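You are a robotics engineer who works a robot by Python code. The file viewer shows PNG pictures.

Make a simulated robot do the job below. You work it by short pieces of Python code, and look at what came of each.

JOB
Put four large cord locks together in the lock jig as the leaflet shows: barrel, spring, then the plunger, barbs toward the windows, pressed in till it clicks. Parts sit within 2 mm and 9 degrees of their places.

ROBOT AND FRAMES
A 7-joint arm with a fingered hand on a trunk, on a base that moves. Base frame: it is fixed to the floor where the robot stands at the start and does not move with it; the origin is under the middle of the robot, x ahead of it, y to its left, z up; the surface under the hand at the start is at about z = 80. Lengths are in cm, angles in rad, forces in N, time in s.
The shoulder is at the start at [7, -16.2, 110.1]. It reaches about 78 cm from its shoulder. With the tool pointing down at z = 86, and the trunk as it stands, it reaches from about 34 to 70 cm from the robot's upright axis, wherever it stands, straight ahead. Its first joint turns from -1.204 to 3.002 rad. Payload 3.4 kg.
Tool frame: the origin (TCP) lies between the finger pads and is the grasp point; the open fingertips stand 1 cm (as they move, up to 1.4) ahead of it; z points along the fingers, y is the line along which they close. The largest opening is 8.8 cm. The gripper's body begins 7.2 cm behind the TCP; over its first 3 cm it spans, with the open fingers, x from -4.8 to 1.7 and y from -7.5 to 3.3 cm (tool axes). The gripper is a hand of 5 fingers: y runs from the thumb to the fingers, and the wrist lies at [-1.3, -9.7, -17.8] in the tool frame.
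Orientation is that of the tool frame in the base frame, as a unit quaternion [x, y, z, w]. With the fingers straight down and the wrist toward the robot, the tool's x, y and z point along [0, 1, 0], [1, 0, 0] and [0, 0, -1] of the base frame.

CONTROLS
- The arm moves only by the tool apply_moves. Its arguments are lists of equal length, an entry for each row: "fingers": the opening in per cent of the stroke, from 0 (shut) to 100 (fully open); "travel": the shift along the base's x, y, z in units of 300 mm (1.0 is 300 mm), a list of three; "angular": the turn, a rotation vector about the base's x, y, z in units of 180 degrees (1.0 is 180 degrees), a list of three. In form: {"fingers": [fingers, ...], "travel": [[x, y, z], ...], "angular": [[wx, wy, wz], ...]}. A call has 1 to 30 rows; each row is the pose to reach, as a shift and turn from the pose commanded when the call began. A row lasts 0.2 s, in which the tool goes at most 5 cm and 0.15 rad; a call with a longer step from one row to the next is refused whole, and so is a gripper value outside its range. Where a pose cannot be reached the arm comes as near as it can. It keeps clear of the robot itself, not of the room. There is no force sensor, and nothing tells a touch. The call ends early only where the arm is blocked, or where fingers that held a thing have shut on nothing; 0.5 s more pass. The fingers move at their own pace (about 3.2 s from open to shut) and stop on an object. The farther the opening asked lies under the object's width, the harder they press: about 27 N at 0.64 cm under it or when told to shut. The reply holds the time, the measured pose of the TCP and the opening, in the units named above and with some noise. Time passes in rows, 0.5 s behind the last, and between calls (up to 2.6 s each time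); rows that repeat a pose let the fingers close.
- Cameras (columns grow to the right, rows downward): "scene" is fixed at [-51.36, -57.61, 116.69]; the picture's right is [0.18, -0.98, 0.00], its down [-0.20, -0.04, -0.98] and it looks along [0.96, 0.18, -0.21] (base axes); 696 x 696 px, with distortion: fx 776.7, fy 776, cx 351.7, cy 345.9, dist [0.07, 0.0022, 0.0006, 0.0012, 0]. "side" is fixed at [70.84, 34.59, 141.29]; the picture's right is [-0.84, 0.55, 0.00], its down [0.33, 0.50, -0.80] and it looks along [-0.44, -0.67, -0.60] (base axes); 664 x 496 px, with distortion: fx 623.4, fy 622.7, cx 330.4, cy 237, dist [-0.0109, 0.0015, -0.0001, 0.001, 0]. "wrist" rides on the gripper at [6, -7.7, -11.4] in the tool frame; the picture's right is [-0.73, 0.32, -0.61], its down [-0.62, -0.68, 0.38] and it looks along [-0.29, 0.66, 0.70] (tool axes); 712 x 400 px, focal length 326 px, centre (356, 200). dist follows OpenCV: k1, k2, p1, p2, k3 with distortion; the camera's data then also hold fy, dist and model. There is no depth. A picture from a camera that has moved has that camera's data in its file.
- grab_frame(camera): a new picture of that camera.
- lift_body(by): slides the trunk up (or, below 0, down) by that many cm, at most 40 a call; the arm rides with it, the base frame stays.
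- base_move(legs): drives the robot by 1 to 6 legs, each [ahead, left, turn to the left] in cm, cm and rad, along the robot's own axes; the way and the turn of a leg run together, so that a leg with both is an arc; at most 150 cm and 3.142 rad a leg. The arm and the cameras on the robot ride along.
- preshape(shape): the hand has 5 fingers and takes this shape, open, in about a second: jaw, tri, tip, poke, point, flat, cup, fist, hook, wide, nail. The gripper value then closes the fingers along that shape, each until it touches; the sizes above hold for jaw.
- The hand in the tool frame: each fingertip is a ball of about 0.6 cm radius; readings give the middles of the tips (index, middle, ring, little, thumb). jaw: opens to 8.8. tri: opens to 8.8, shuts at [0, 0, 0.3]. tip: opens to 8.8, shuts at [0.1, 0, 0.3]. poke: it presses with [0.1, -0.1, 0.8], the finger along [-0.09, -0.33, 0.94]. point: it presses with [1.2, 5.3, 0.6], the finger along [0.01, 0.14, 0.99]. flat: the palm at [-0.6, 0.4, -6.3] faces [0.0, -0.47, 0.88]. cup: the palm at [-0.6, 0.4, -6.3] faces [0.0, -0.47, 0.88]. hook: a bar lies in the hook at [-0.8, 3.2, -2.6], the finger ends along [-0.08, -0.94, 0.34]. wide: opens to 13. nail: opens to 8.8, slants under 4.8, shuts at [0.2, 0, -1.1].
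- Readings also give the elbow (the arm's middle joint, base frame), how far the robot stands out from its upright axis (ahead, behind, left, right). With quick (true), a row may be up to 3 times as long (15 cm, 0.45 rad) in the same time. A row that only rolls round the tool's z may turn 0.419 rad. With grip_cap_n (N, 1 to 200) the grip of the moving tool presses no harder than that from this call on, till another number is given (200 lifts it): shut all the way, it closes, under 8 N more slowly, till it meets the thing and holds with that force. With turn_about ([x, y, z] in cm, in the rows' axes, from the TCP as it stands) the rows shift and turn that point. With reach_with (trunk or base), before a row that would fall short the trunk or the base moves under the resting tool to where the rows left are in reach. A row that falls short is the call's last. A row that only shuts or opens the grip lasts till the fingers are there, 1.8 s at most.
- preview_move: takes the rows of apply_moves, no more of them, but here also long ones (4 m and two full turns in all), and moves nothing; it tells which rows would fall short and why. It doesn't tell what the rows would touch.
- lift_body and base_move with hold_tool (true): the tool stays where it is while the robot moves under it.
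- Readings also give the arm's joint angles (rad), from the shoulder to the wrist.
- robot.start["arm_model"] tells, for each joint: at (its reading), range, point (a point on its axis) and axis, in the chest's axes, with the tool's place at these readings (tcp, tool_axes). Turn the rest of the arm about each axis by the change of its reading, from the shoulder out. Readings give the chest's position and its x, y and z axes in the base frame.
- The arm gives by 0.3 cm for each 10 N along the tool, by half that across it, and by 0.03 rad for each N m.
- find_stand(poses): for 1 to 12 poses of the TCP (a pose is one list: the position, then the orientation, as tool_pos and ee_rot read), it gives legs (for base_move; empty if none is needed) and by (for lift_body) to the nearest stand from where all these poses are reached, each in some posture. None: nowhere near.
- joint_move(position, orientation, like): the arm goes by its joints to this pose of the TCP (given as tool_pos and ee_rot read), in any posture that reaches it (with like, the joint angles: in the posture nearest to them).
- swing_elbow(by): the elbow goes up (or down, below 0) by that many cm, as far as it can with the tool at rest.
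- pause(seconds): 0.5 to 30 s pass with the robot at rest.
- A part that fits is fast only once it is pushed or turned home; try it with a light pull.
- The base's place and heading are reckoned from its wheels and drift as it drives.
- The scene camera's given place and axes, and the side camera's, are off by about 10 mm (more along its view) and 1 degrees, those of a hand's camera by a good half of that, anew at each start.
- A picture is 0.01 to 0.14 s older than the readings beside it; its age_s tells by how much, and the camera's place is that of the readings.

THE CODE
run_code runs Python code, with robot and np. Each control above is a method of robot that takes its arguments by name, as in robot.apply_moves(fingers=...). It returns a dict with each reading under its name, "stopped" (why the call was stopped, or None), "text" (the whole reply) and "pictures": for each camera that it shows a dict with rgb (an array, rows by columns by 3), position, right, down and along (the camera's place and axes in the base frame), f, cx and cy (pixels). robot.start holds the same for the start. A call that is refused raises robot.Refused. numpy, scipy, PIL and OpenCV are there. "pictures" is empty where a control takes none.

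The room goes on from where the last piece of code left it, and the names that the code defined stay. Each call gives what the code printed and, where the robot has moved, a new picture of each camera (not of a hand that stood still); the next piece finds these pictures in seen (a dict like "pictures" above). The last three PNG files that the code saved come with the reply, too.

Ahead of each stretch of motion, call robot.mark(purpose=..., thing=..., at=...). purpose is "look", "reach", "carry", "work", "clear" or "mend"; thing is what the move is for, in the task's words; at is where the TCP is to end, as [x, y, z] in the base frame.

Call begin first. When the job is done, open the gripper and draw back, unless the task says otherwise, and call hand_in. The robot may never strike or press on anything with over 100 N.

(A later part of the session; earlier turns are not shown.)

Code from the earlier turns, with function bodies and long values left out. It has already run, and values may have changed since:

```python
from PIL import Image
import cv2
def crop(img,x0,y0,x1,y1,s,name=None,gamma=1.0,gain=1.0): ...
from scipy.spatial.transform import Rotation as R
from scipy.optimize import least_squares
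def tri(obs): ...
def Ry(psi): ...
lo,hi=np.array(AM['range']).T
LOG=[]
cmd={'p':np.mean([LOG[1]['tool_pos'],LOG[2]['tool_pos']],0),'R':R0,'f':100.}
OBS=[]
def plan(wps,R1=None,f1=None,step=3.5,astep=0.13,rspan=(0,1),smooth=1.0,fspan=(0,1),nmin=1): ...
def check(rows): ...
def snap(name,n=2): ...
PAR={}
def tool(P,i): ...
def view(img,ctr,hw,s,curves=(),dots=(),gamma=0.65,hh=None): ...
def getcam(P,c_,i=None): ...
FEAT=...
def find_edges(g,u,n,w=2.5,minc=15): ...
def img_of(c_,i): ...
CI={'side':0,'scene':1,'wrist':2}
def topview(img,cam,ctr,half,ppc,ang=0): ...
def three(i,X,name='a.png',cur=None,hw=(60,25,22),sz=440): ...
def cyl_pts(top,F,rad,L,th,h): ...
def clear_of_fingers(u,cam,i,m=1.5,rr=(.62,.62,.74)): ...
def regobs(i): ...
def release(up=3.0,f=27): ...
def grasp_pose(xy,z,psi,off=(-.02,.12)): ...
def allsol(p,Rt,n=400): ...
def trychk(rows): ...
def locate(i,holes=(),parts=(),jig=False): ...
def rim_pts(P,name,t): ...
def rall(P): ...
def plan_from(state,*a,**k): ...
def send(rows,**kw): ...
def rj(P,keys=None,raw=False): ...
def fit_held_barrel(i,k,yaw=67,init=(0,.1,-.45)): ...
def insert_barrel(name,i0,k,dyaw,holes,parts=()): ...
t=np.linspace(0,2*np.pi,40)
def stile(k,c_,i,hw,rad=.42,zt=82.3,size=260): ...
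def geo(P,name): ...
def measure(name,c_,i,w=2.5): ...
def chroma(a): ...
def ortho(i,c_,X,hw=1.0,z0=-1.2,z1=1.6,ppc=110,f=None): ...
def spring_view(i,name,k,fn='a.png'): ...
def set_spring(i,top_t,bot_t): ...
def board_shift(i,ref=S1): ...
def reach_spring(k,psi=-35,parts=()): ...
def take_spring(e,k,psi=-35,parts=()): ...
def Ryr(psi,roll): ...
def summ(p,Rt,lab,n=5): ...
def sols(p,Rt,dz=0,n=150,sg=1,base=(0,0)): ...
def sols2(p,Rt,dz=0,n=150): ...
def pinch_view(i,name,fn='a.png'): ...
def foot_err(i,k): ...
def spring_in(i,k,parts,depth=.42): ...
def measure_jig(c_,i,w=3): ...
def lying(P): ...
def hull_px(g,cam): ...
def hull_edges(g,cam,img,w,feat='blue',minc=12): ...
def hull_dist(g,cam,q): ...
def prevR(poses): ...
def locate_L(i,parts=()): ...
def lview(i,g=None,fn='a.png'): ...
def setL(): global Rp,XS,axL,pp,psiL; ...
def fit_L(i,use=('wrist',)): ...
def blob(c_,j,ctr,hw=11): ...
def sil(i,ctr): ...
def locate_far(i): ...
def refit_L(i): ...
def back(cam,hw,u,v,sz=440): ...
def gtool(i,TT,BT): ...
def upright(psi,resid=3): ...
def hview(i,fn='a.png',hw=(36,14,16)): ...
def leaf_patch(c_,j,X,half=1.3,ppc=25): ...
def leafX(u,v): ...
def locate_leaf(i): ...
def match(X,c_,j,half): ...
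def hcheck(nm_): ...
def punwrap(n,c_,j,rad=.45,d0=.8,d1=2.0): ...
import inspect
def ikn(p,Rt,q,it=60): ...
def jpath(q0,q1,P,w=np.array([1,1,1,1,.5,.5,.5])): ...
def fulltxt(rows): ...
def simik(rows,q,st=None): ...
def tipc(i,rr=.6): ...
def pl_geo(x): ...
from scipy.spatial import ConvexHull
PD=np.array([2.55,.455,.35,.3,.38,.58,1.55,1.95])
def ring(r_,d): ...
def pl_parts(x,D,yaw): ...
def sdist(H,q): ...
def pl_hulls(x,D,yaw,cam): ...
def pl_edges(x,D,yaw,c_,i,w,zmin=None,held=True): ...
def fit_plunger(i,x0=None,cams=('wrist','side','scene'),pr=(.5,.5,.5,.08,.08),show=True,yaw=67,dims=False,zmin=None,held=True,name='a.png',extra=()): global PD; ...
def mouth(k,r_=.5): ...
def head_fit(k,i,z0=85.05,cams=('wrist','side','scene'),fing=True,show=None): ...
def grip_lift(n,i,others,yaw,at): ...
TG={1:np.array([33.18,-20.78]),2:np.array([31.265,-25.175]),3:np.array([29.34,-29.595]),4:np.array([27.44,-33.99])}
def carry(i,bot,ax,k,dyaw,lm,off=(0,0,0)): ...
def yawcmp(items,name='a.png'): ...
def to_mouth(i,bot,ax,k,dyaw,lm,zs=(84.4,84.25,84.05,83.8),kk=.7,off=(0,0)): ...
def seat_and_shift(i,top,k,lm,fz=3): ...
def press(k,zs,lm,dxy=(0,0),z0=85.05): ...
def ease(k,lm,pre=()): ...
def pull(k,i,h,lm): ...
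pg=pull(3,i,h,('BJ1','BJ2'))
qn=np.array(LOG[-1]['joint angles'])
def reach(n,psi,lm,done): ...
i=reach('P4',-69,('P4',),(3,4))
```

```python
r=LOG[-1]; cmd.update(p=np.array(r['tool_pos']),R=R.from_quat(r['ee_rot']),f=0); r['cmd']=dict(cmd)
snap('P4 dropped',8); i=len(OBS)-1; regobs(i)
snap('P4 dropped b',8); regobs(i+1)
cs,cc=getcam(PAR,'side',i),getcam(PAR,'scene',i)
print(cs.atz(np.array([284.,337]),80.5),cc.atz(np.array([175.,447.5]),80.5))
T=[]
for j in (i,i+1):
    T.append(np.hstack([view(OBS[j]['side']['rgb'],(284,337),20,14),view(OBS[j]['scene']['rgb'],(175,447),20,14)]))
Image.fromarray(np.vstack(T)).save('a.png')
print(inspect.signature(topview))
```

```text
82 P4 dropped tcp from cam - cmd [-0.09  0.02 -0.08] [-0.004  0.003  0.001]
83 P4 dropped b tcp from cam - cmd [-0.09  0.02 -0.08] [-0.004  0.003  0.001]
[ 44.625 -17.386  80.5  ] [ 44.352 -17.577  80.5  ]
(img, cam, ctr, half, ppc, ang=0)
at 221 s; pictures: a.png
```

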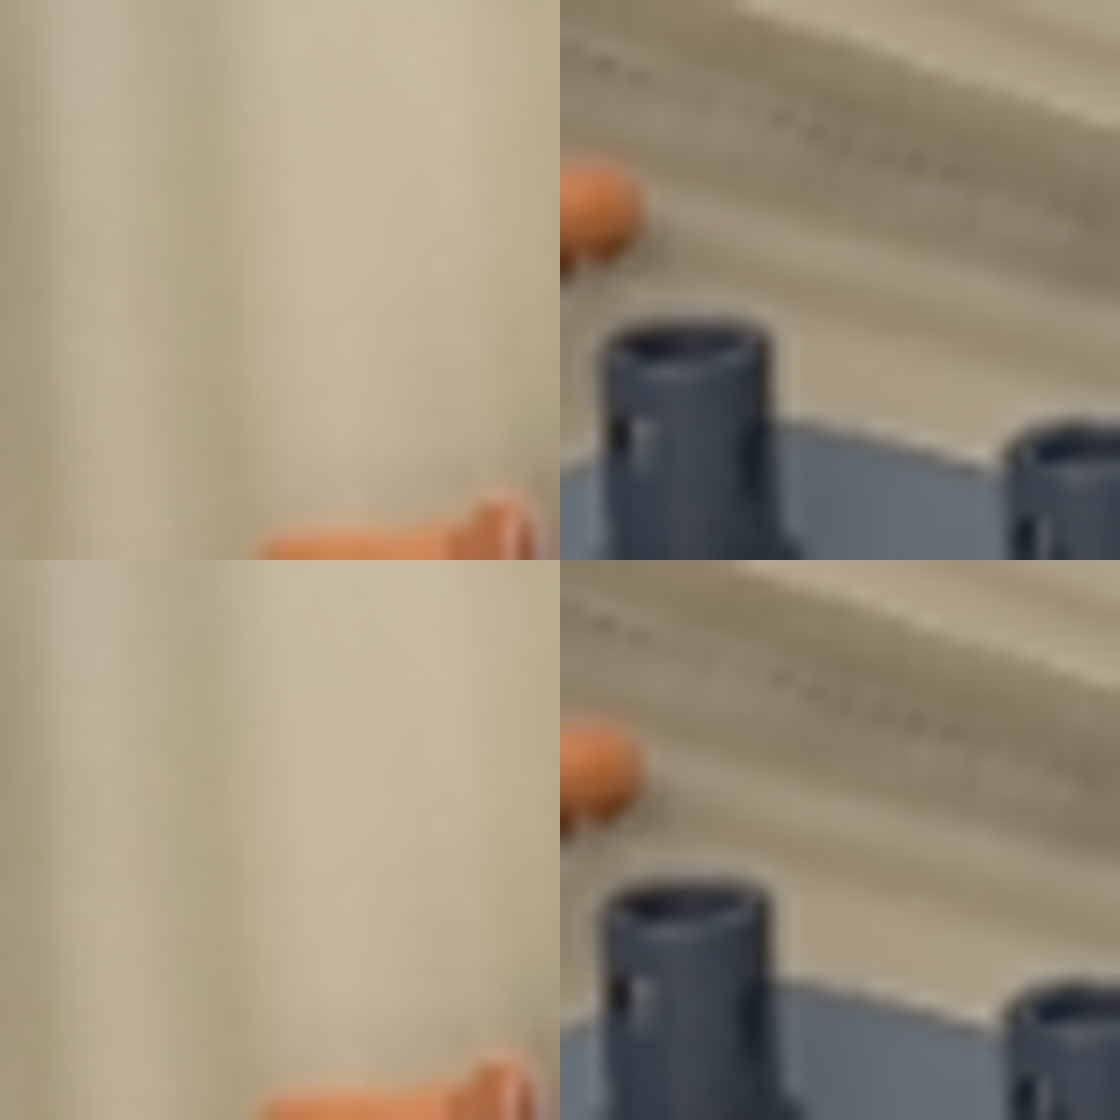

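```python
snap('P4 dropped c',8); i=len(OBS)-1; regobs(i)
Image.fromarray(crop(OBS[i]['side']['rgb'],180,280,440,460,4,gamma=.7)).save('b.png')
Image.fromarray(crop(OBS[i]['scene']['rgb'],60,380,320,530,4,gamma=.7)).save('c.png')
T=[]
for j in (i-1,i):
    T.append(np.hstack([view(OBS[j]['side']['rgb'],(294,360),20,14),view(OBS[j]['scene']['rgb'],(153,443),20,14)]))
Image.fromarray(np.vstack(T)).save('a.png')
```

```text
84 P4 dropped c tcp from cam - cmd [-0.09  0.02 -0.08] [-0.004  0.003  0.001]
at 221 s; pictures: b.png, c.png, a.png
```

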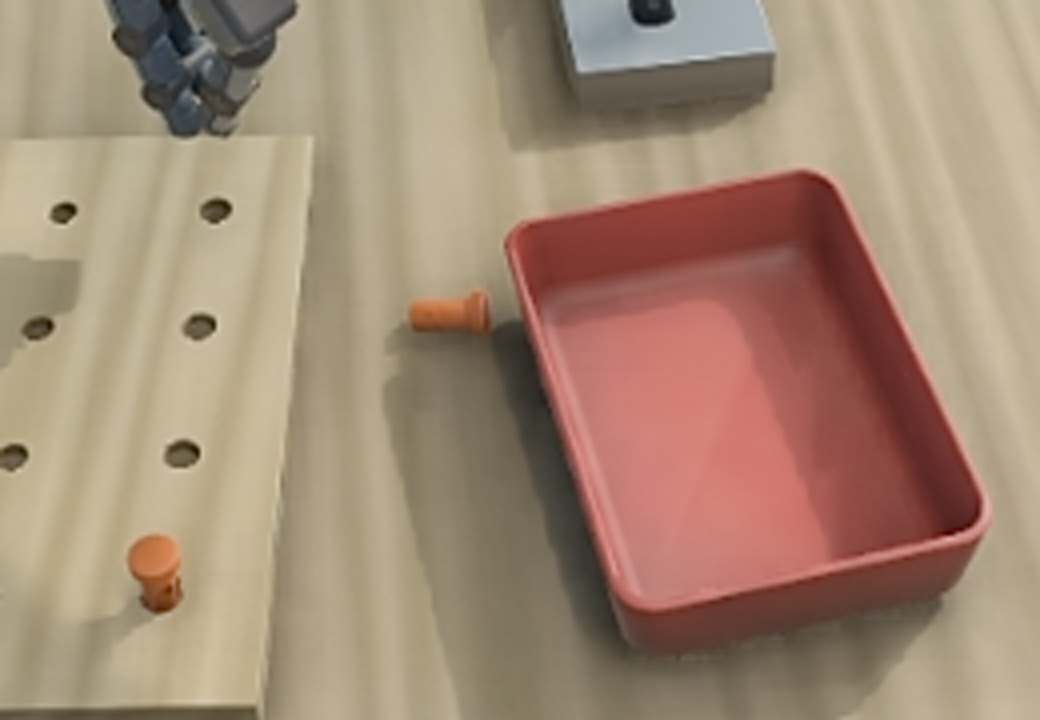

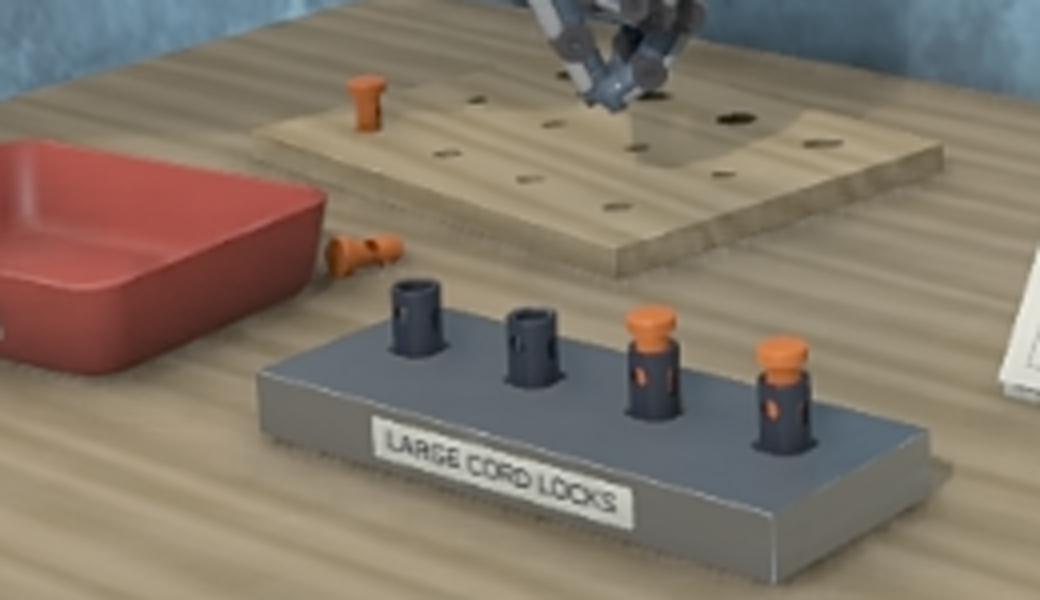

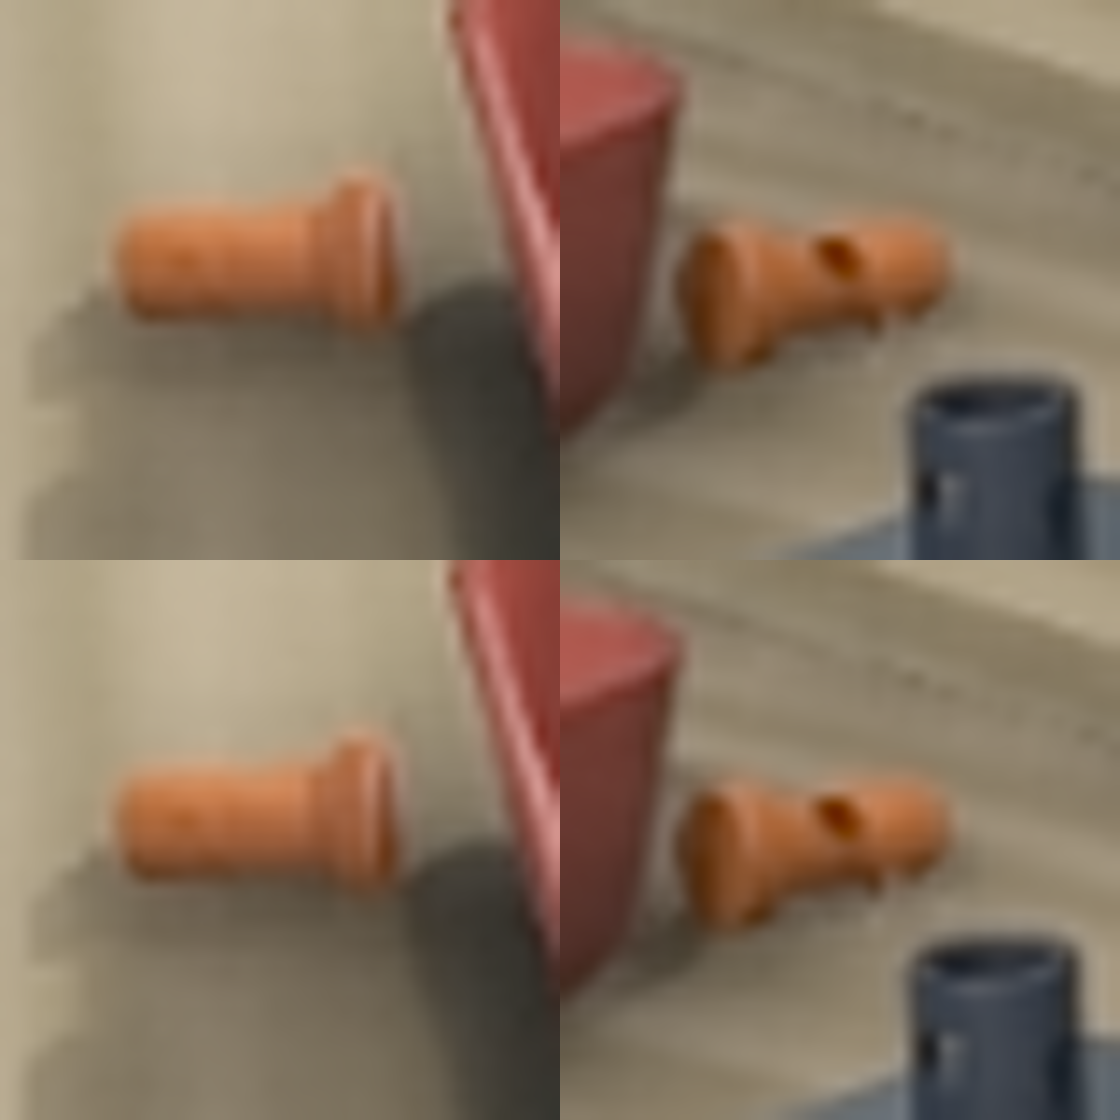

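```python
cs,cc=getcam(PAR,'side',i),getcam(PAR,'scene',i)
def lying_parts(y):   # centre xyz, azimuth of head direction, pitch, roll of the barbs from horizontal
    az,pt,ro=np.radians(y[3:6]); a=np.array([np.cos(az)*np.cos(pt),np.sin(az)*np.cos(pt),np.sin(pt)]); e1=np.array([np.sin(az),-np.cos(az),0]); e2=np.cross(e1,a)
    b=np.cos(ro)*e1+np.sin(ro)*e2; F=np.c_[b,np.cross(a,b),a]
    return [y[:3]+(q-[0,0,PD[0]/2])@F.T for q in pl_parts(np.zeros(5),PD,0)],F
def fit_lying(i,y0,cams=('side','scene'),sd=(.5,.5,.1,15,4,10),held=False,name='a.png'):
    y0=np.array(y0,float); y=y0.copy()
    for it in range(4):
        E={}
        for c_ in cams:
            cam=getcam(PAR,c_,i); Hs=[ConvexHull(cam.proj(q)) for q in lying_parts(y)[0]]; U=[];N=[]
            for k,H in enumerate(Hs):
                v=H.points[H.vertices]; v=np.vstack([v,v[:1]]); s=np.r_[0,np.cumsum(np.linalg.norm(np.diff(v,axis=0),axis=1))]; ss=np.arange(0,s[-1],.7)
                u=np.c_[np.interp(ss,s,v[:,0]),np.interp(ss,s,v[:,1])]; n=H.equations[np.argmax(u@H.equations[:,:2].T+H.equations[:,2],1),:2]; ok=np.ones(len(u),bool)
                for j,G in enumerate(Hs):
                    if j!=k: ok&=sdist(G,u)>(.8 if 0 in (j,k) else 0)
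                U.append(u[ok]);N.append(n[ok])
            u,n=np.vstack(U),np.vstack(N); off,_=find_edges(FEAT['orange2'](img_of(c_,i)),u,n,3 if it<2 else 1.5,15); ok=np.isfinite(off)
            if held: ok&=clear_of_fingers(u,cam,i,m=1.0)
            if ok.any(): E[c_]=cam,(u+n*off[:,None])[ok]
        f=lambda y:np.r_[np.concatenate([np.min([sdist(ConvexHull(cam.proj(P_)),q) for P_ in lying_parts(y)[0]],0)-PAR['bias'][CI[c_]+3] for c_,(cam,q) in E.items()])/.35,(y-y0)/sd]
        y=least_squares(f,y,loss='soft_l1',x_scale=sd,max_nfev=12).x
    T=[]
    for c_ in cams:
        cam=getcam(PAR,c_,i); h_=44 if c_=='wrist' else 20
        T.append(np.vstack([view(img_of(c_,i),cam.proj(y[:3]),h_,220//h_,[(lambda H:H.points[H.vertices])(ConvexHull(cam.proj(q))) for q in lying_parts(y)[0]],E[c_][1] if c_ in E else ()),view(img_of(c_,i),cam.proj(y[:3]),h_,220//h_)]))
    Image.fromarray(np.hstack(T)).save(name); F=lying_parts(y)[1]
    print('pose',y,'head',y[:3]+F[:,2]*PD[0]/2,'tip',y[:3]-F[:,2]*PD[0]/2); return y
c0=cs.atz(np.array([292.,358]),80.55)
yL=fit_lying(i,np.r_[c0,148,5,40])
rim=np.array([cs.atz(np.array([180+(a+.5)/4-.5,280+(b+.5)/4-.5]),83.9) for a,b in ((505,245),(522,220),(800,168),(832,183),(990,510),(978,537),(660,612),(620,598))]); print(rim)
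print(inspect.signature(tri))
for z in (83.4,83.7,84.0):
    print(z,cc.proj(np.array([cs.atz(np.array([180+(a+.5)/4-.5,280+(b+.5)/4-.5]),z) for a,b in ((508,230),(522,220))])),(60+327/4-.4,380+195/4-.4))
print('board',[cs.atz(np.array([180+a/4-.4,280+b/4-.4]),81.08) for a,b in ((311,137),(261,706))])
tv=topview(OBS[i]['side']['rgb'],cs,np.array([45,-14,80.3]),14,30); Image.fromarray(np.clip(tv*1.3,0,255).astype(np.uint8)).save('b.png')
```

```text
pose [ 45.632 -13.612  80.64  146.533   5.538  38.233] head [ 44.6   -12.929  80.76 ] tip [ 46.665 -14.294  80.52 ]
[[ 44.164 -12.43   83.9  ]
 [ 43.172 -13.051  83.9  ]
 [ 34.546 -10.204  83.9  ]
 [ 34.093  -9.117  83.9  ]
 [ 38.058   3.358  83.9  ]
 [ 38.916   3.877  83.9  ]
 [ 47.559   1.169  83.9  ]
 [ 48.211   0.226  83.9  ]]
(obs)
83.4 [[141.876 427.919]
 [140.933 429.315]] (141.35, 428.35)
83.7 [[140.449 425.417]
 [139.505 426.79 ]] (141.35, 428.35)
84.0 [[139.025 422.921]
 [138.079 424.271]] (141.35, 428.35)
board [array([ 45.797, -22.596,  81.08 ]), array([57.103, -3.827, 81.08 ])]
at 221 s; pictures: a.png, b.png
```

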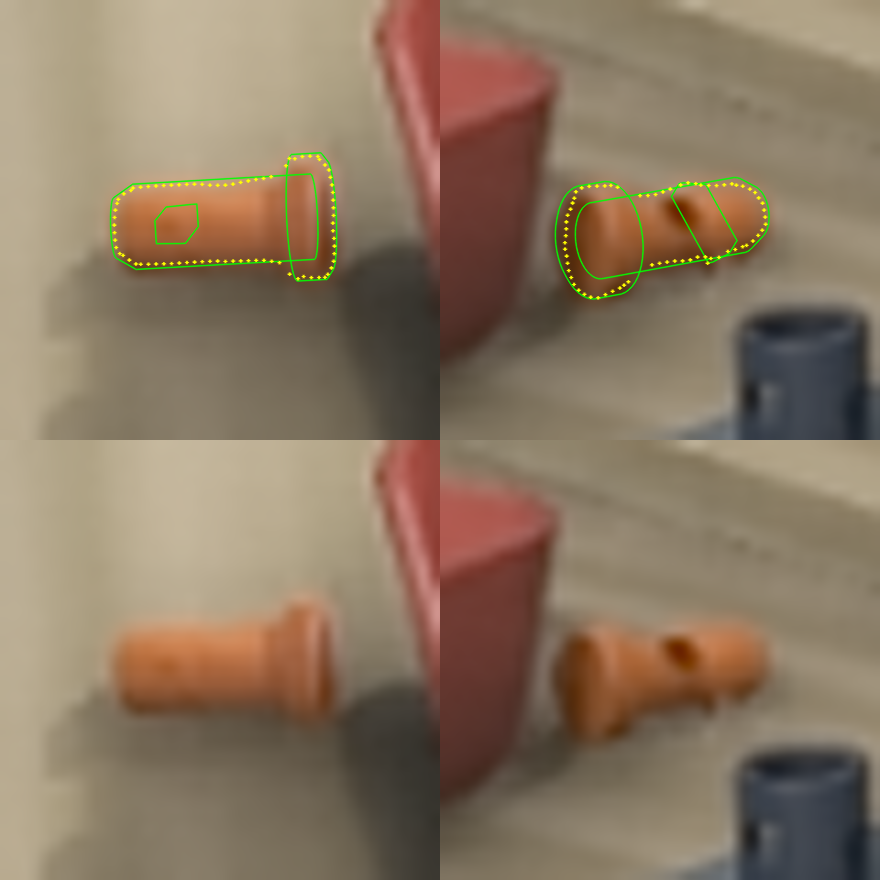

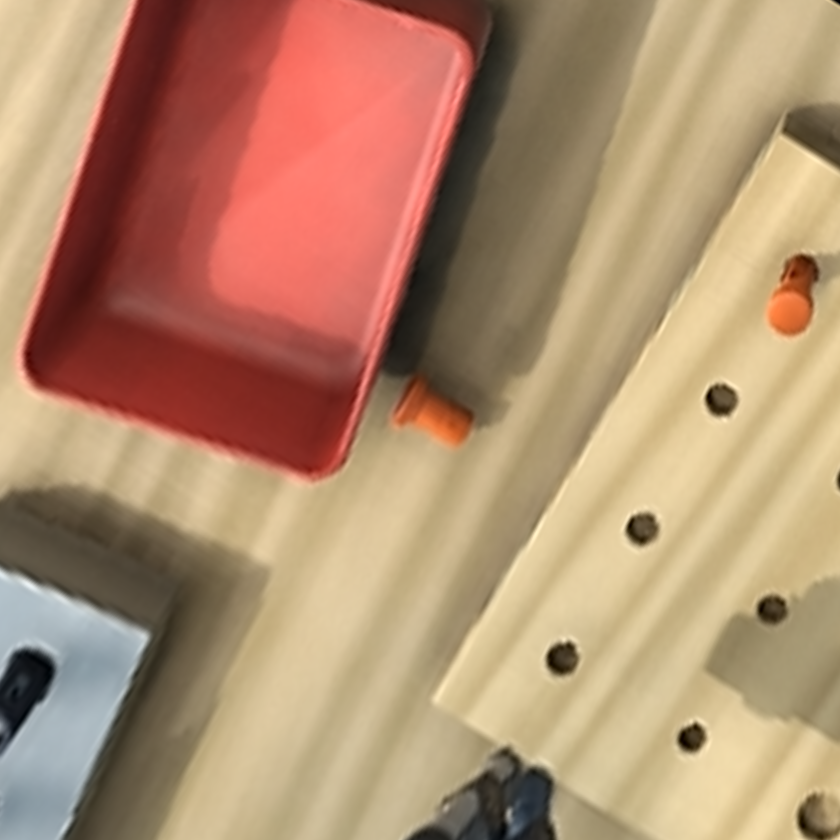

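```python
def toolgrid(j,c_,hw=55,s=6,caps=None):
    p,M=tool(PAR,j); cam=getcam(PAR,c_,j); cu=[]
    if caps is None:
        for ax_,col in zip(np.eye(3),((255,0,0),(0,255,0),(0,0,255))): cu.append((cam.proj(p+np.outer([0,2],M@ax_)),col))
    else:
        for a,b,r_ in caps:
            sp=np.array([[np.cos(u_)*np.cos(v_),np.sin(u_)*np.cos(v_),np.sin(v_)] for u_ in np.arange(0,6.28,.3) for v_ in np.arange(-1.5,1.6,.3)])*r_
            H=ConvexHull(cam.proj(p+np.vstack([a+sp,b+sp])@M.T)); cu.append(H.points[H.vertices])
    a=view(img_of(c_,j),cam.proj(p+M@[-.5,0,-4]),hw,s,cu); cv2.putText(a,f'{j} {c_}',(4,14),0,.5,(255,255,0)); return a
for j in (29,31,37,38,46,48,49,50,55): print(j,OBS[j]['r']['fingertips'])
Image.fromarray(np.vstack([np.hstack([toolgrid(j,c_,50,5) for j in (38,48,50)]) for c_ in ('side','scene')])).save('a.png')
Image.fromarray(np.vstack([np.hstack([toolgrid(j,c_,50,5) for j in (37,49,55)]) for c_ in ('side','scene')])).save('b.png')
```

```text
29 [[0.3, 0.73, -1.06], [-0.75, -0.33, -4.34], [-2.11, -0.65, -4.99], [-2.98, -0.76, -5.51], [0.21, -0.99, -1.22]]
31 [[0.25, 0.65, -1.01], [-0.72, -0.13, -4.69], [-2.13, -0.35, -5.37], [-3.13, -0.47, -5.76], [0.16, -1.07, -1.05]]
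37 [[0.31, 0.67, -1.09], [-0.7, -0.19, -4.38], [-2.09, -0.52, -4.91], [-3.01, -0.58, -5.51], [0.2, -1.12, -1.18]]
38 [[0.29, 0.58, -1.14], [-0.74, -0.26, -4.83], [-2.09, -0.48, -5.42], [-3.13, -0.61, -5.76], [0.18, -1.01, -1.23]]
46 [[0.38, 0.54, -1.13], [-0.66, -0.29, -4.42], [-2.04, -0.61, -5.09], [-2.96, -0.59, -5.48], [0.21, -1.2, -1.25]]
48 [[0.33, 0.35, -1.03], [-0.66, -0.31, -4.49], [-2.09, -0.48, -5.18], [-3.04, -0.58, -5.76], [0.21, -1.2, -1.25]]
49 [[0.33, 0.35, -1.03], [-0.66, -0.31, -4.49], [-2.09, -0.48, -5.18], [-3.04, -0.58, -5.76], [0.21, -1.2, -1.25]]
50 [[0.33, 0.35, -1.03], [-0.66, -0.31, -4.49], [-2.09, -0.48, -5.18], [-3.04, -0.58, -5.76], [0.21, -1.2, -1.25]]
55 [[0.34, 0.46, -1.16], [-0.67, -0.33, -4.7], [-2.09, -0.43, -5.32], [-2.97, -0.59, -5.73], [0.23, -1.24, -1.08]]
at 221 s; pictures: a.png, b.png
```

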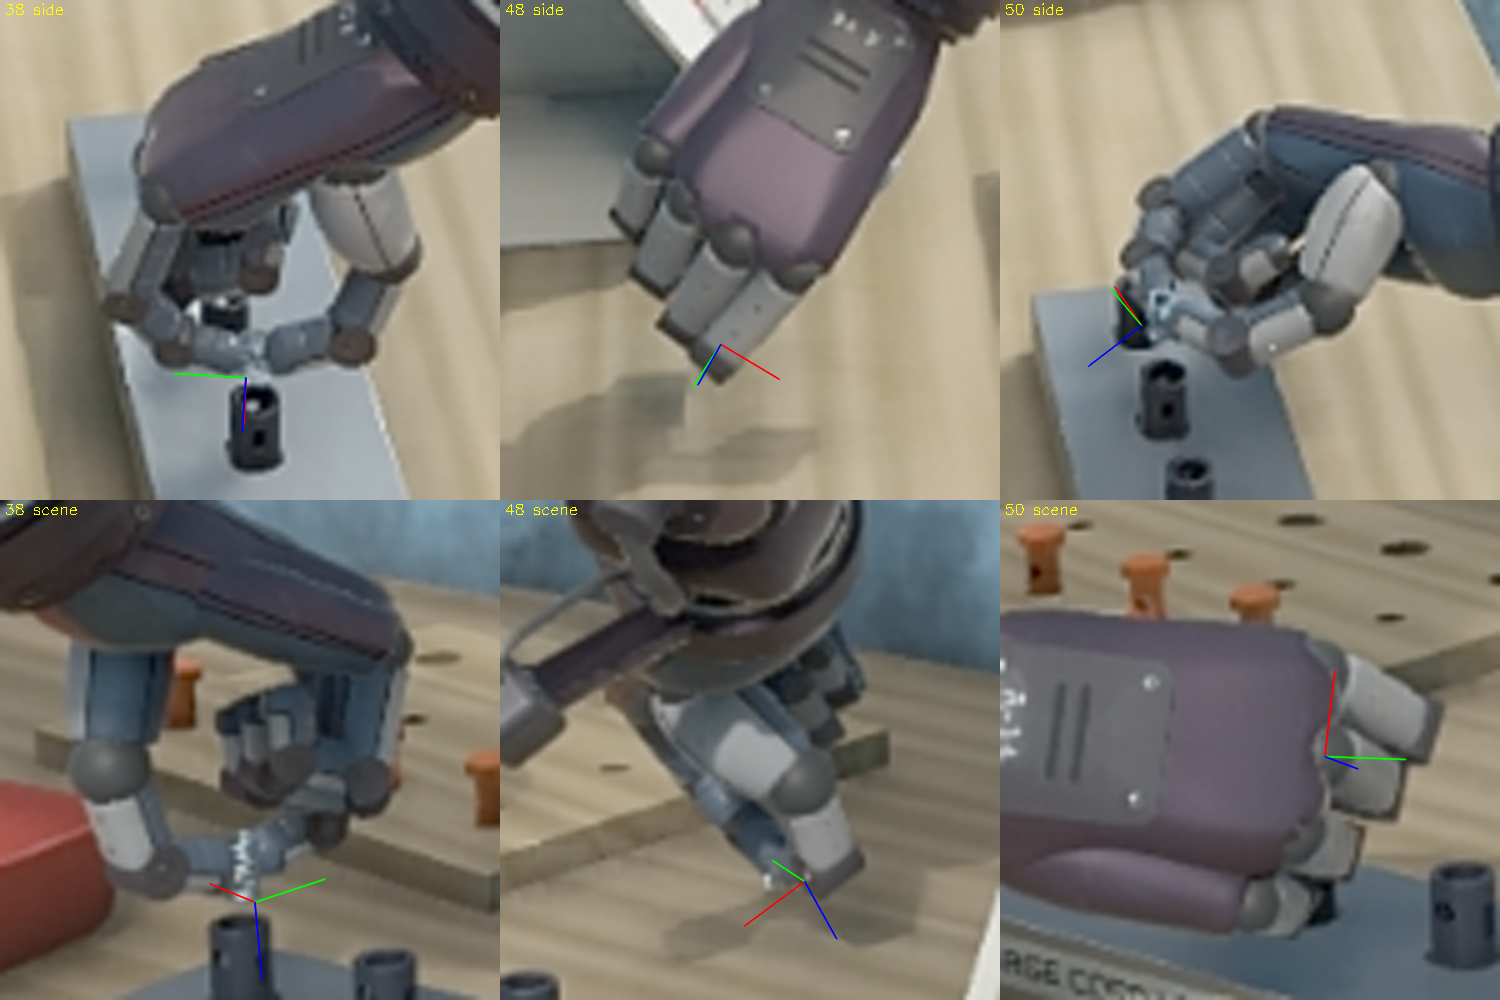

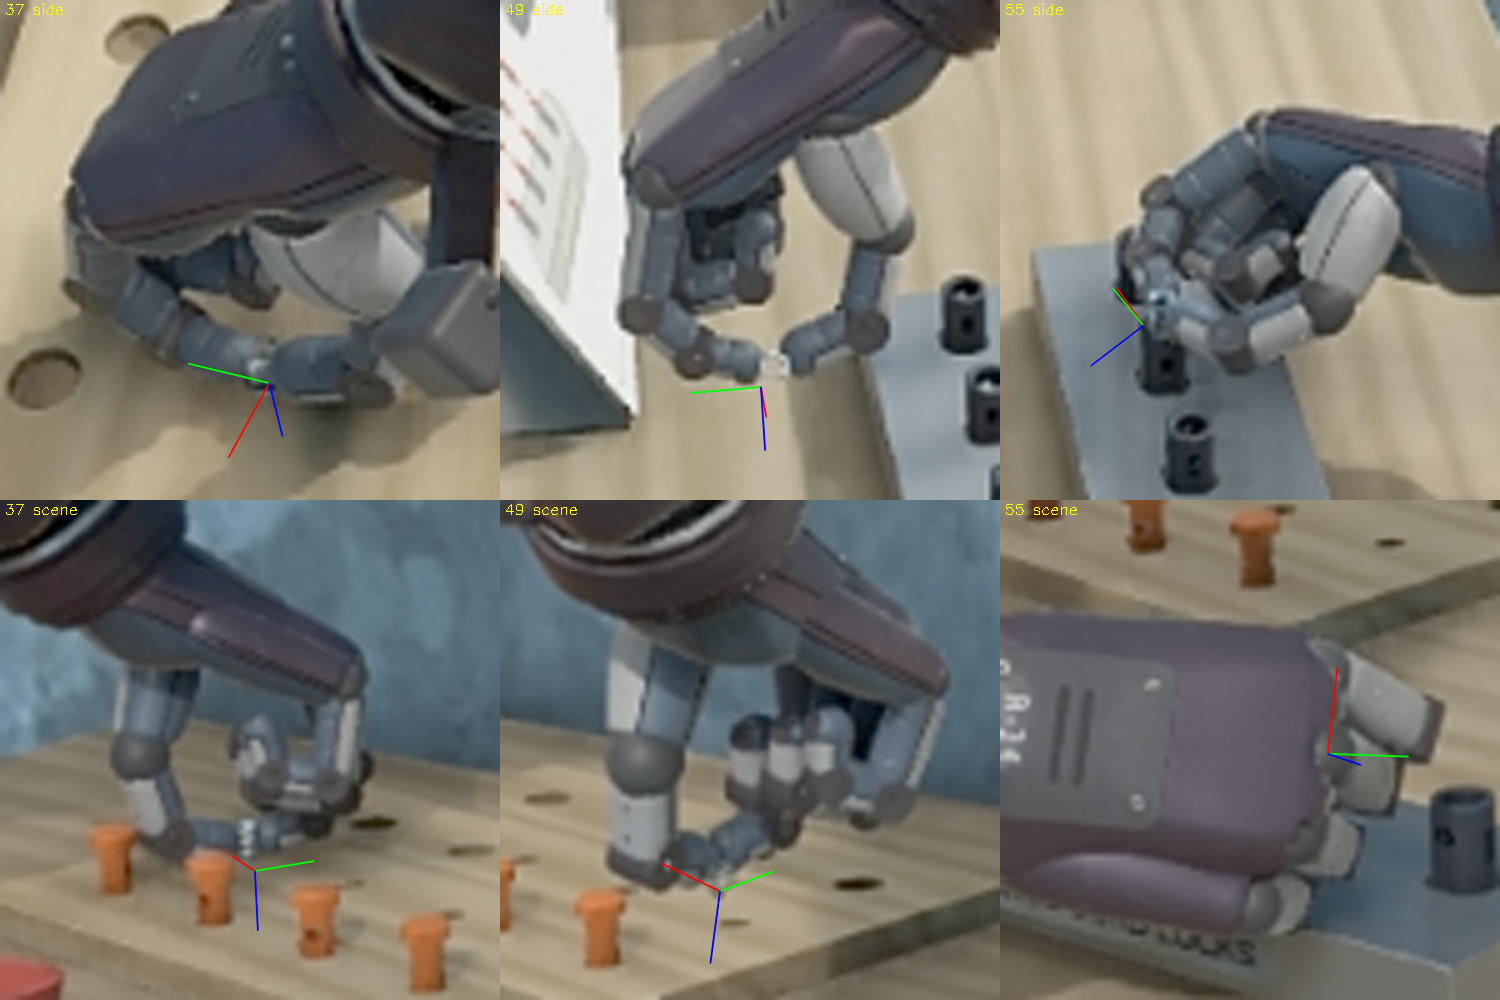

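```python
def tri_tool(obs):
    A=np.zeros((3,3));b=np.zeros(3)
    for j,c_,(a_,b_) in obs:
        p,M=tool(PAR,j); cam=getcam(PAR,c_,j); ctr=np.round(cam.proj(p+M@[-.5,0,-4])); uv=ctr-50+(np.array([a_%500,b_%500])+.5)/5-.5
        d=M.T@cam.ray(uv[None])[0]; o=M.T@(cam.pos-p); Pm=np.eye(3)-np.outer(d,d); A+=Pm;b+=Pm@o
    return np.linalg.solve(A,b).round(2)
print('iDIP+',tri_tool([(38,'side',(170,352)),(49,'side',(692,360)),(50,'side',(1137,250))]))
print('iPIP+',tri_tool([(38,'side',(120,305)),(49,'side',(638,315)),(50,'side',(1155,190))]))
print('iMCP',tri_tool([(38,'side',(168,200)),(49,'side',(655,180)),(48,'side',(800,268)),(50,'scene',(1322,668))]))
print('tIP+',tri_tool([(38,'side',(352,348)),(49,'side',(868,332)),(50,'side',(1227,330))]))
print('tMCP',tri_tool([(38,'side',(388,258)),(38,'scene',(108,768)),(49,'scene',(643,762)),(48,'scene',(795,780)),(50,'side',(1328,305))]))
print('mPIP',tri_tool([(48,'side',(680,322)),(50,'scene',(1380,790))]),'rPIP',tri_tool([(48,'side',(650,275)),(50,'scene',(1345,852))]),'lPIP',tri_tool([(48,'side',(628,218)),(50,'scene',(1295,912)),(38,'scene',(365,782)),(49,'scene',(888,797))]))
print('mMCP',tri_tool([(48,'side',(735,245)),(50,'scene',(1325,750))]),'rMCP',tri_tool([(48,'side',(683,205)),(50,'scene',(1300,835))]),'lMCP',tri_tool([(48,'side',(652,158)),(50,'scene',(1255,912))]))
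print('lDIP-',tri_tool([(38,'scene',(290,765)),(49,'scene',(830,790)),(37-37+38,'scene',(290,765))]),'mDIP+',tri_tool([(38,'side',(255,277)),(49,'side',(752,287)),(50,'side',(1228,265))]))
print([ (r['t'],r['chest position']) for r in LOG if 126<r['t']<152][::4])
```

```text
iDIP+ [ 0.67  2.   -1.32]
iPIP+ [ 0.82  3.41 -2.93]
iMCP [ 0.99  2.5  -6.79]
tIP+ [ 0.7  -2.96 -1.78]
tMCP [-0.18 -3.66 -4.5 ]
mPIP [-1.11  2.62 -2.7 ] rPIP [-2.54  2.17 -3.23] lPIP [-3.88  1.14 -3.65]
mMCP [-0.79  2.96 -6.77] rMCP [-2.59  2.58 -6.68] lMCP [-4.13  1.74 -6.73]
lDIP- [-3.88 -1.09 -4.59] mDIP+ [-0.26 -0.01 -3.16]
[(128.0, [3.96, 22.29, 116.19]), (133.4, [3.86, 22.38, 108.22]), (144.3, [3.88, 22.56, 108.02]), (148.1, [3.87, 22.58, 108.02])]
at 221 s; pictures: none, as the robot has not moved
```

```python
def hand_caps(op=0.0):
    A=np.array; o=op
    it,iD,iP,iM=A([.3,.6+o,-1.1]),A([.3,2.05+o,-1.5]),A([.45,3.3+.8*o,-3.0]),A([.85,2.5,-6.7])
    tt,tI,tM,tC=A([.2,-1.0-o,-1.2]),A([.05,-2.9-o,-1.8]),A([-.18,-3.6-.6*o,-4.5]),A([0,-2.8,-8])
    C=[(it,iD,.6),(iD,iP,.65),(iP,iM,.75),(iD-[.25,0,0],iD+[.25,0,0],.62),(iP-[.25,0,0],iP+[.25,0,0],.66),(tt,tI,.66),(tI-[.3,0,0],tI+[.3,0,0],.72),(tI,tM,.82),(tM+[0,.2,-.8],tC,1.2),(tM,tM+1e-3,.9)]
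    for M_,P_,D_,T_ in (([-.79,2.96,-6.77],[-1.1,2.5,-2.9],[-.85,.1,-3.1],[-.7,-.3,-4.5]),([-2.5,2.55,-6.7],[-2.5,2.1,-3.35],[-2.25,-.2,-3.6],[-2.1,-.5,-5.1]),([-4.1,1.7,-6.7],[-3.7,1.1,-3.85],[-3.3,-.7,-4.4],[-3,-.6,-5.6])):
        C+=[(A(M_),A(P_),.75),(A(P_),A(D_),.68),(A(D_),A(T_),.62)]
    for x in (.7,-.8,-2.3,-3.7): C.append((A([x,1.5,-7.3]),A([-1.3+(x+1.3)*.7,-4.5,-11]),1.35))
    C+=[(A([-1.3,-6.5,-13.8]),A([-1.3,-9.7,-17.8]),4.2),(A([6.3,-8.3,-12.2]),A([6.3,-8.8,-12.8]),2.3)]
    return C
Image.fromarray(np.vstack([np.hstack([toolgrid(j,c_,62,4,hand_caps()) for j in (38,48,50)]) for c_ in ('side','scene')])).save('a.png')
def hand_sph(op=0):
    S=[]
    for a,b,r_ in hand_caps(op):
        for s_ in np.linspace(0,1,max(2,int(np.linalg.norm(b-a)/.35)+1)): S.append(np.r_[a+(b-a)*s_,r_])
    return np.array(S)
def rbox(P,c,ang,h,rc):
    e=np.array([np.cos(ang),np.sin(ang)]); q=np.abs((P[:,:2]-c)@np.array([e,[-e[1],e[0]]]).T)-(np.array(h)-rc)
    return np.linalg.norm(np.maximum(q,0),axis=1)+np.minimum(q.max(1),0)-rc
def prism(d,P,z): dz=P[:,2]-z; return np.hypot(np.maximum(d,0),np.maximum(dz,0))+np.minimum(np.maximum(d,dz),0)
ZT=83.35
rim=np.array([cs.atz(np.array([180+(a+.5)/4-.5,280+(b+.5)/4-.5]),ZT) for a,b in ((505,245),(522,220),(800,168),(832,183),(990,510),(978,537),(660,612),(620,598))])[:,:2]
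angT=np.arctan2(*(rim[7]-rim[0])[::-1]); eT=np.array([[np.cos(angT),np.sin(angT)],[-np.sin(angT),np.cos(angT)]]); q_=rim@eT.T; cT=(q_.max(0)+q_.min(0))/2@eT; hT=(q_.max(0)-q_.min(0))/2; print(np.degrees(angT),cT,hT)
angB=np.arctan2(18.77,11.31); cB=np.array([51.45,-13.21])+7.3*np.array([np.sin(angB),-np.cos(angB)])
cJ=(TG[1]+TG[4])/2
def env(P,heads=(3,4),skip=()):
    D={'tray':prism(rbox(P,cT,angT,hT,.9)+.15*np.clip(ZT-P[:,2],0,4),P,ZT),'board':prism(rbox(P,cB,angB,(10.96,7.3),.01),P,81.08),'table':P[:,2]-79.93,'jig':prism(rbox(P,cJ,np.radians(66.5),(10.3,2.9),.01),P,82.14)}
    for k in (1,2,3,4): D[f'b{k}']=prism(np.linalg.norm(P[:,:2]-TG[k],axis=1)-.75,P,85.13 if k in heads else 84.1)
    D['P1']=prism(np.linalg.norm(P[:,:2]-PAR['xP1'],axis=1)-.72,P,83.12)
    return D
def clr(p,Rt,op=0,**k):
    S=hand_sph(op); D=env(p+Rt.apply(S[:,:3]),**k); return {n:round(float((d-S[:,3]).min()),2) for n,d in D.items()}
PC=np.array([.24,-.16,-1.14]); FL=lying_parts(yL)[1]; aL=FL[:,2]
gp=yL[:3]+aL*(PD[0]/2-.85); print(gp)
for psi in (40,48,56.5):
    for ro in (-10,-20,-27,-35,-42):
        Rt=Ryr(psi,ro); p=gp-Rt.apply(PC); c0_,c1_=clr(p,Rt),clr(p,Rt,.55)
        print(psi,ro,p.round(1),'tray',c0_['tray'],c1_['tray'],'table',c0_['table'],'board',c1_['board'],'jig',c1_['jig'],c1_['b1'])
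p,M=tool(PAR,55); print(clr(p,R.from_matrix(M),heads=()))
p,M=tool(PAR,46); print(clr(p,R.from_matrix(M),heads=()),p+M@PC)
```

```text
72.26784865157599 [40.81  -4.954] [7.513 5.364]
[ 45.305 -13.396  80.678]
40 -10 [ 45.7 -13.6  79.6] tray 0.9 0.92 table 0.1 board 2.43 jig 5.64 7.5
40 -20 [ 45.8 -13.8  79.7] tray 0.73 0.82 table 0.09 board 3.02 jig 5.57 7.19
40 -27 [ 45.9 -13.9  79.8] tray 0.44 0.5 table 0.09 board 3.42 jig 5.54 7.02
40 -35 [ 46.  -13.9  79.9] tray 0.07 0.14 table 0.08 board 3.7 jig 5.52 6.9
40 -42 [ 46. -14.  80.] tray -0.38 -0.32 table 0.08 board 3.75 jig 5.47 6.85
48 -10 [ 45.7 -13.6  79.6] tray 1.06 1.11 table 0.1 board 2.59 jig 5.73 6.43
48 -20 [ 45.9 -13.7  79.7] tray 0.66 0.74 table 0.09 board 3.19 jig 5.54 6.19
48 -27 [ 46.  -13.8  79.8] tray 0.24 0.29 table 0.09 board 3.61 jig 4.81 6.17
48 -35 [ 46.  -13.8  79.9] tray -0.27 -0.22 table 0.08 board 4.06 jig 4.12 6.15
48 -42 [ 46.1 -13.9  80. ] tray -0.69 -0.6 table 0.08 board 4.12 jig 3.7 5.86
56.5 -10 [ 45.8 -13.5  79.6] tray 0.79 0.86 table 0.1 board 2.66 jig 5.94 5.43
56.5 -20 [ 45.9 -13.6  79.7] tray 0.22 0.27 table 0.09 board 3.42 jig 4.88 4.76
56.5 -27 [ 46.  -13.7  79.8] tray -0.18 -0.15 table 0.09 board 3.84 jig 3.82 4.47
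56.5 -35 [ 46.1 -13.7  79.9] tray -0.62 -0.62 table 0.08 board 4.31 jig 2.72 4.38
56.5 -42 [ 46.2 -13.8  80. ] tray -0.94 -0.87 table 0.08 board 4.53 jig 1.96 4.52
{'tray': 16.5, 'board': 17.46, 'table': 1.98, 'jig': 0.4, 'b1': 6.28, 'b2': 1.88, 'b3': 0.0, 'b4': 0.56, 'P1': 33.34}
{'tray': 13.82, 'board': 5.37, 'table': 0.05, 'jig': 3.3, 'b1': 6.88, 'b2': 2.85, 'b3': 1.34, 'b4': 3.47, 'P1': 22.96} [ 42.738 -31.985  80.638]
at 221 s; pictures: a.png
```

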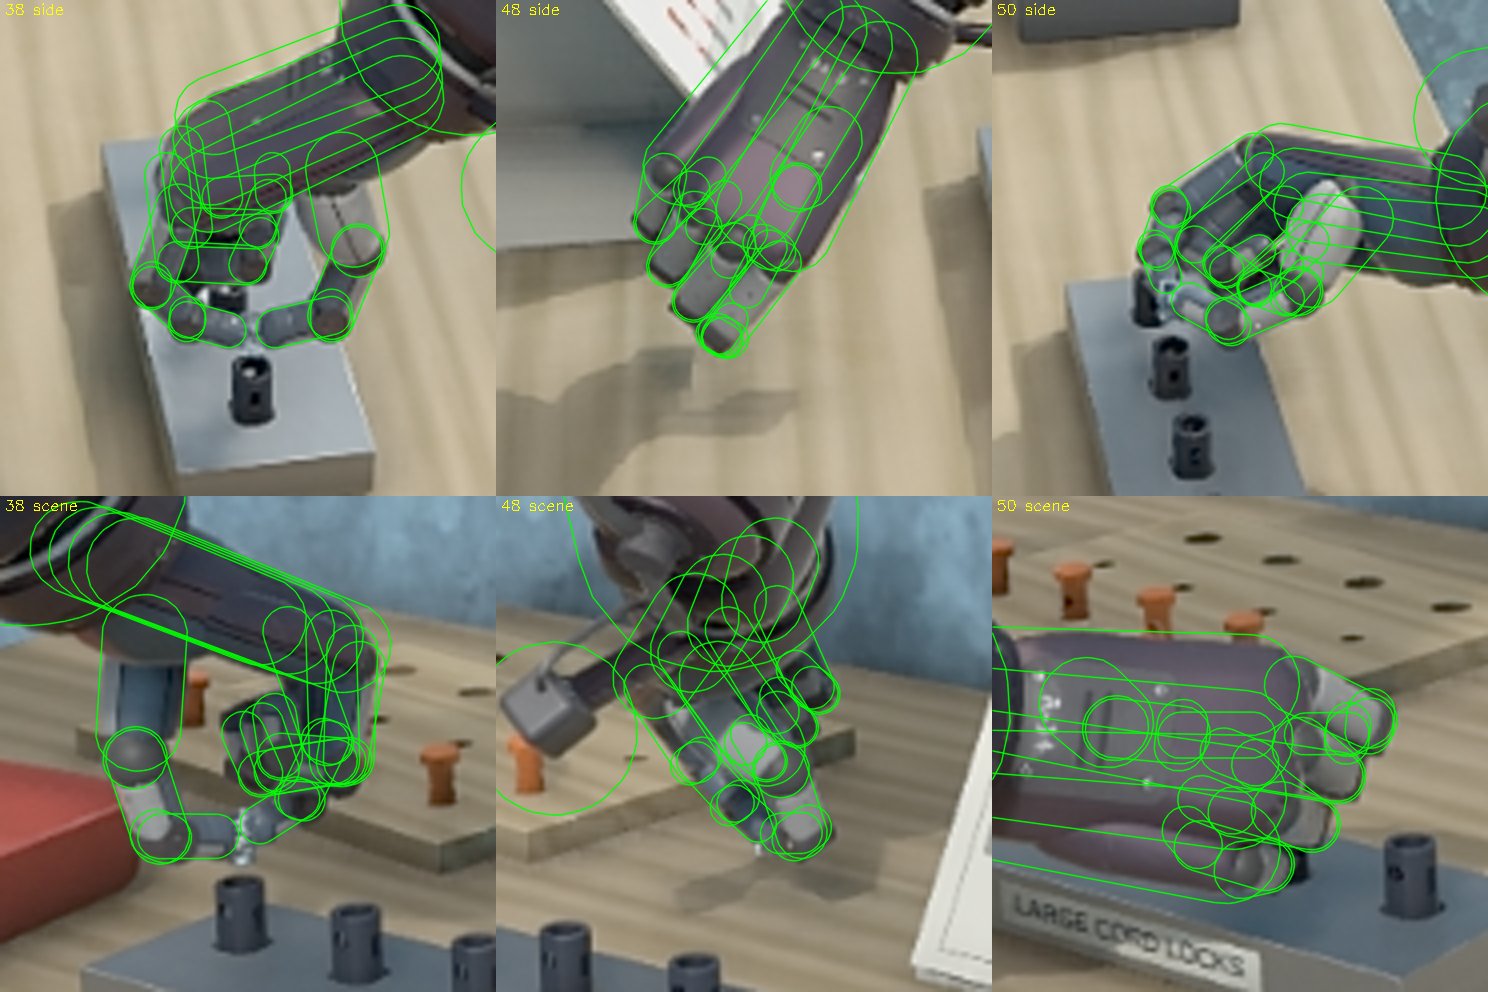

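```python
def allsol2(p,Rt,dz=0,n=500):
    Q,E=allsol(np.array(p)-[0,0,dz],Rt,n); m=np.minimum(Q-lo,hi-Q).min(1) if len(Q) else []
    return Q,E+[0,0,dz] if len(Q) else E,m
Rk=Ryr(48,-22); pk=gp-Rk.apply(PC); print(pk,clr(pk,Rk),clr(pk,Rk,.55)['tray'])
for dz in (0,-8):
    Q,E,m=allsol2(pk,Rk,dz); print('dz',dz,len(Q))
    for k in [k for k in range(len(Q)) if m[k]>.08][::6]: print(Q[k].round(2),E[k].round(0),m[k].round(2))
for psi in (-110,-95,-85,-73,-65):
    Rt=Ryr(psi,62.5); p=np.r_[TG[1],84.85]-Rt.apply(PC); c=clr(p,Rt); c2=clr(p,Rt,.5)
    print(psi,p.round(1),{k:min(c[k],c2[k]) for k in ('tray','jig','b1','b2','b3','table')})
    for dz in (0,-8):
        Q,E,m=allsol2(p,Rt,dz,300); ok=(Q[:,5]<0)&(Q[:,2]<0)&(Q[:,6]<0) if len(Q) else []
        if np.any(ok): k=np.argmax(np.where(ok,m,-1)); print('   dz',dz,Q[k].round(2),E[k].round(0),m[k].round(2))
        else: print('   dz',dz,'none',len(Q))
```

```text
[ 45.895 -13.712  79.711] {'tray': 0.54, 'board': 3.31, 'table': 0.09, 'jig': 5.33, 'b1': 6.17, 'b2': 10.01, 'b3': 13.1, 'b4': 16.99, 'P1': 9.34} 0.61
dz 0 249
[-0.09  0.52  0.43  1.84 -2.18  1.31  1.96] [ 11. -10.  90.] 0.1
[-0.14  0.62  0.36  1.84  1.01 -1.21 -1.11] [ 10. -12.  91.] 0.2
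[-0.18  0.7   0.3   1.84  1.05 -1.12 -1.05] [ 10. -14.  93.] 0.29
[-0.26  0.99  0.09  1.84  1.16 -0.81 -0.86] [  9. -20.  99.] 0.6
[-0.18  1.32 -0.3   1.84  1.2  -0.46 -0.62] [ 12. -23. 107.] 0.67
[-0.05  1.39 -0.49  1.84  1.18 -0.38 -0.54] [ 13. -24. 109.] 0.67
[ 0.16  1.43 -0.75  1.84  1.15 -0.32 -0.47] [ 14. -24. 110.] 0.67
[ 0.32  1.45 -0.94  1.84 -2.01  0.29  2.72] [ 14. -24. 111.] 0.28
[ 0.43  1.46 -1.06  1.84  1.11 -0.27 -0.4 ] [ 15. -24. 111.] 0.67
[ 0.53  1.47 -1.17  1.84  1.1  -0.26 -0.38] [ 15. -24. 112.] 0.67
[ 0.65  1.47 -1.3   1.84 -2.06  0.25  2.8 ] [ 15. -24. 112.] 0.2
[ 0.81  1.47 -1.47  1.84  1.06 -0.23 -0.31] [ 15. -24. 112.] 0.67
[ 1.04  1.47 -1.72  1.84  1.02 -0.21 -0.25] [ 16. -24. 113.] 0.67
[ 1.26  1.47 -1.96  1.84  0.96 -0.19 -0.17] [ 16. -24. 113.] 0.6
[ 1.45  1.46 -2.17  1.84  0.88 -0.17 -0.08] [ 17. -24. 114.] 0.4
[ 1.65  1.43 -2.4   1.84  0.73 -0.14  0.09] [ 17. -24. 114.] 0.17
[ 1.7   1.42 -2.47  1.84  0.66 -0.13  0.18] [ 17. -24. 115.] 0.1
[-1.07  2.04 -0.    1.84 -1.15 -0.32  2.25] [ 25. -21. 120.] 0.08
dz -8 331
[-0.12  0.79  0.4   2.    1.11 -1.31 -0.89] [ 11. -16.  87.] 0.1
[-0.14  0.82  0.38  2.   -2.02  1.29  2.26] [ 11. -17.  88.] 0.13
[-0.21  0.93  0.34  2.   -1.97  1.16  2.33] [ 10. -19.  90.] 0.26
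[-0.4   1.24  0.25  2.    1.27 -0.81 -0.67] [ 10. -23.  98.] 0.52
[-0.44  1.28  0.25  2.    1.28 -0.76 -0.64] [ 10. -23. 100.] 0.52
[-0.58  1.4   0.28  2.    1.31 -0.62 -0.58] [ 11. -24. 103.] 0.52
[-0.75  1.47  0.4   2.    1.32 -0.54 -0.55] [ 11. -24. 105.] 0.4
[-0.93  1.5   0.55  2.    1.32 -0.5  -0.53] [ 12. -24. 106.] 0.22
[ 1.89  1.62 -2.3   2.    1.32 -0.47 -0.51] [ 12. -24. 106.] 0.27
[ 1.71  1.61 -2.13  2.   -1.82  0.46  2.64] [ 12. -24. 107.] 0.36
[ 1.56  1.61 -1.98  1.99  1.32 -0.45 -0.5 ] [ 12. -24. 107.] 0.52
[ 1.35  1.61 -1.78  1.99  1.32 -0.44 -0.49] [ 12. -24. 107.] 0.52
[ 1.24  1.61 -1.68  2.   -1.82  0.44  2.65] [ 12. -24. 107.] 0.35
[ 1.15  1.61 -1.58  2.   -1.82  0.43  2.66] [ 12. -24. 107.] 0.35
[ 0.85  1.61 -1.29  1.99  1.32 -0.42 -0.48] [ 13. -24. 108.] 0.52
[ 0.39  1.62 -0.85  2.   -1.83  0.4   2.68] [ 13. -24. 108.] 0.32
[ 0.24  1.63 -0.72  2.    1.32 -0.38 -0.46] [ 13. -24. 108.] 0.52
[-0.09  1.67 -0.43  2.   -1.84  0.33  2.73] [ 14. -24. 110.] 0.27
[-0.4   1.83 -0.25  2.    1.13 -0.15 -0.14] [ 16. -24. 114.] 0.52
[-0.45  1.87 -0.25  2.    0.92 -0.1   0.11] [ 17. -23. 115.] 0.52
[-0.48  1.91 -0.25  2.   -2.6   0.07 -2.64] [ 18. -23. 115.] 0.27
[-0.49  1.93 -0.25  2.    0.25 -0.06  0.81] [ 18. -23. 116.] 0.52
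[-0.52  1.97 -0.26  2.    2.72  0.06 -1.64] [ 19. -22. 116.] 0.14
[-0.52  1.97 -0.26  2.   -0.52 -0.07  1.61] [ 19. -22. 117.] 0.52
[ 1.94  0.18  2.34  2.    2.02  1.29 -0.13] [ 40.  -1. 117.] 0.12
[-0.56  2.03 -0.28  2.   -1.03 -0.12  2.16] [ 20. -21. 118.] 0.52
[ 2.    0.25  2.41  2.    1.98  1.19 -0.17] [ 39.  -3. 119.] 0.16
[-0.62  2.12 -0.3   2.    1.9   0.22 -0.72] [ 22. -20. 119.] 0.44
[-0.64  2.17 -0.32  2.   -1.28 -0.27  2.49] [ 23. -20. 120.] 0.4
[ 2.09  0.34  2.48  2.    1.94  1.06 -0.23] [ 37.  -6. 120.] 0.08
-110 [ 34.  -21.2  84.1] {'tray': 5.76, 'jig': 0.56, 'b1': 0.09, 'b2': 0.9, 'b3': 4.37, 'table': 1.93}
   dz 0 none 87
   dz -8 none 54
-95 [ 34.1 -21.   84.1] {'tray': 6.25, 'jig': 0.1, 'b1': 0.09, 'b2': 0.55, 'b3': 4.03, 'table': 1.93}
   dz 0 [-1.04  1.32 -0.07  2.22 -0.61 -1.41 -2.76] [  6. -23. 110.] 0.0
   dz -8 [ 1.61  1.97 -2.49  2.46 -0.47 -1.33 -3.  ] [  1. -23. 105.] 0.0
-85 [ 34.1 -20.9  84.1] {'tray': 6.52, 'jig': -0.24, 'b1': 0.09, 'b2': 0.14, 'b3': 4.03, 'table': 1.93}
   dz 0 [ 0.91  1.6  -2.23  2.17 -0.72 -1.4  -2.49] [ 11. -24. 114.] 0.02
   dz -8 [ 0.62  1.86 -1.79  2.41 -0.65 -1.29 -2.61] [  7. -24. 113.] 0.11
-73 [ 34.1 -20.7  84.1] {'tray': 6.97, 'jig': -0.28, 'b1': 0.09, 'b2': -0.11, 'b3': 3.03, 'table': 1.93}
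   dz 0 [ 0.85  1.67 -2.18  2.08 -0.96 -1.19 -2.41] [  9. -24. 115.] 0.22
   dz -8 [ 0.18  1.91 -1.5   2.31 -0.91 -1.19 -2.36] [ 10. -24. 116.] 0.21
-65 [ 34.1 -20.5  84.1] {'tray': 7.33, 'jig': -0.28, 'b1': 0.09, 'b2': -0.64, 'b3': 2.29, 'table': 1.93}
   dz 0 [ 0.71  1.69 -2.05  2.01 -1.14 -1.09 -2.31] [  9. -24. 116.] 0.32
   dz -8 [ 0.1   1.94 -1.47  2.23 -1.09 -1.12 -2.24] [ 10. -23. 117.] 0.29
at 221 s; pictures: none, as the robot has not moved
```

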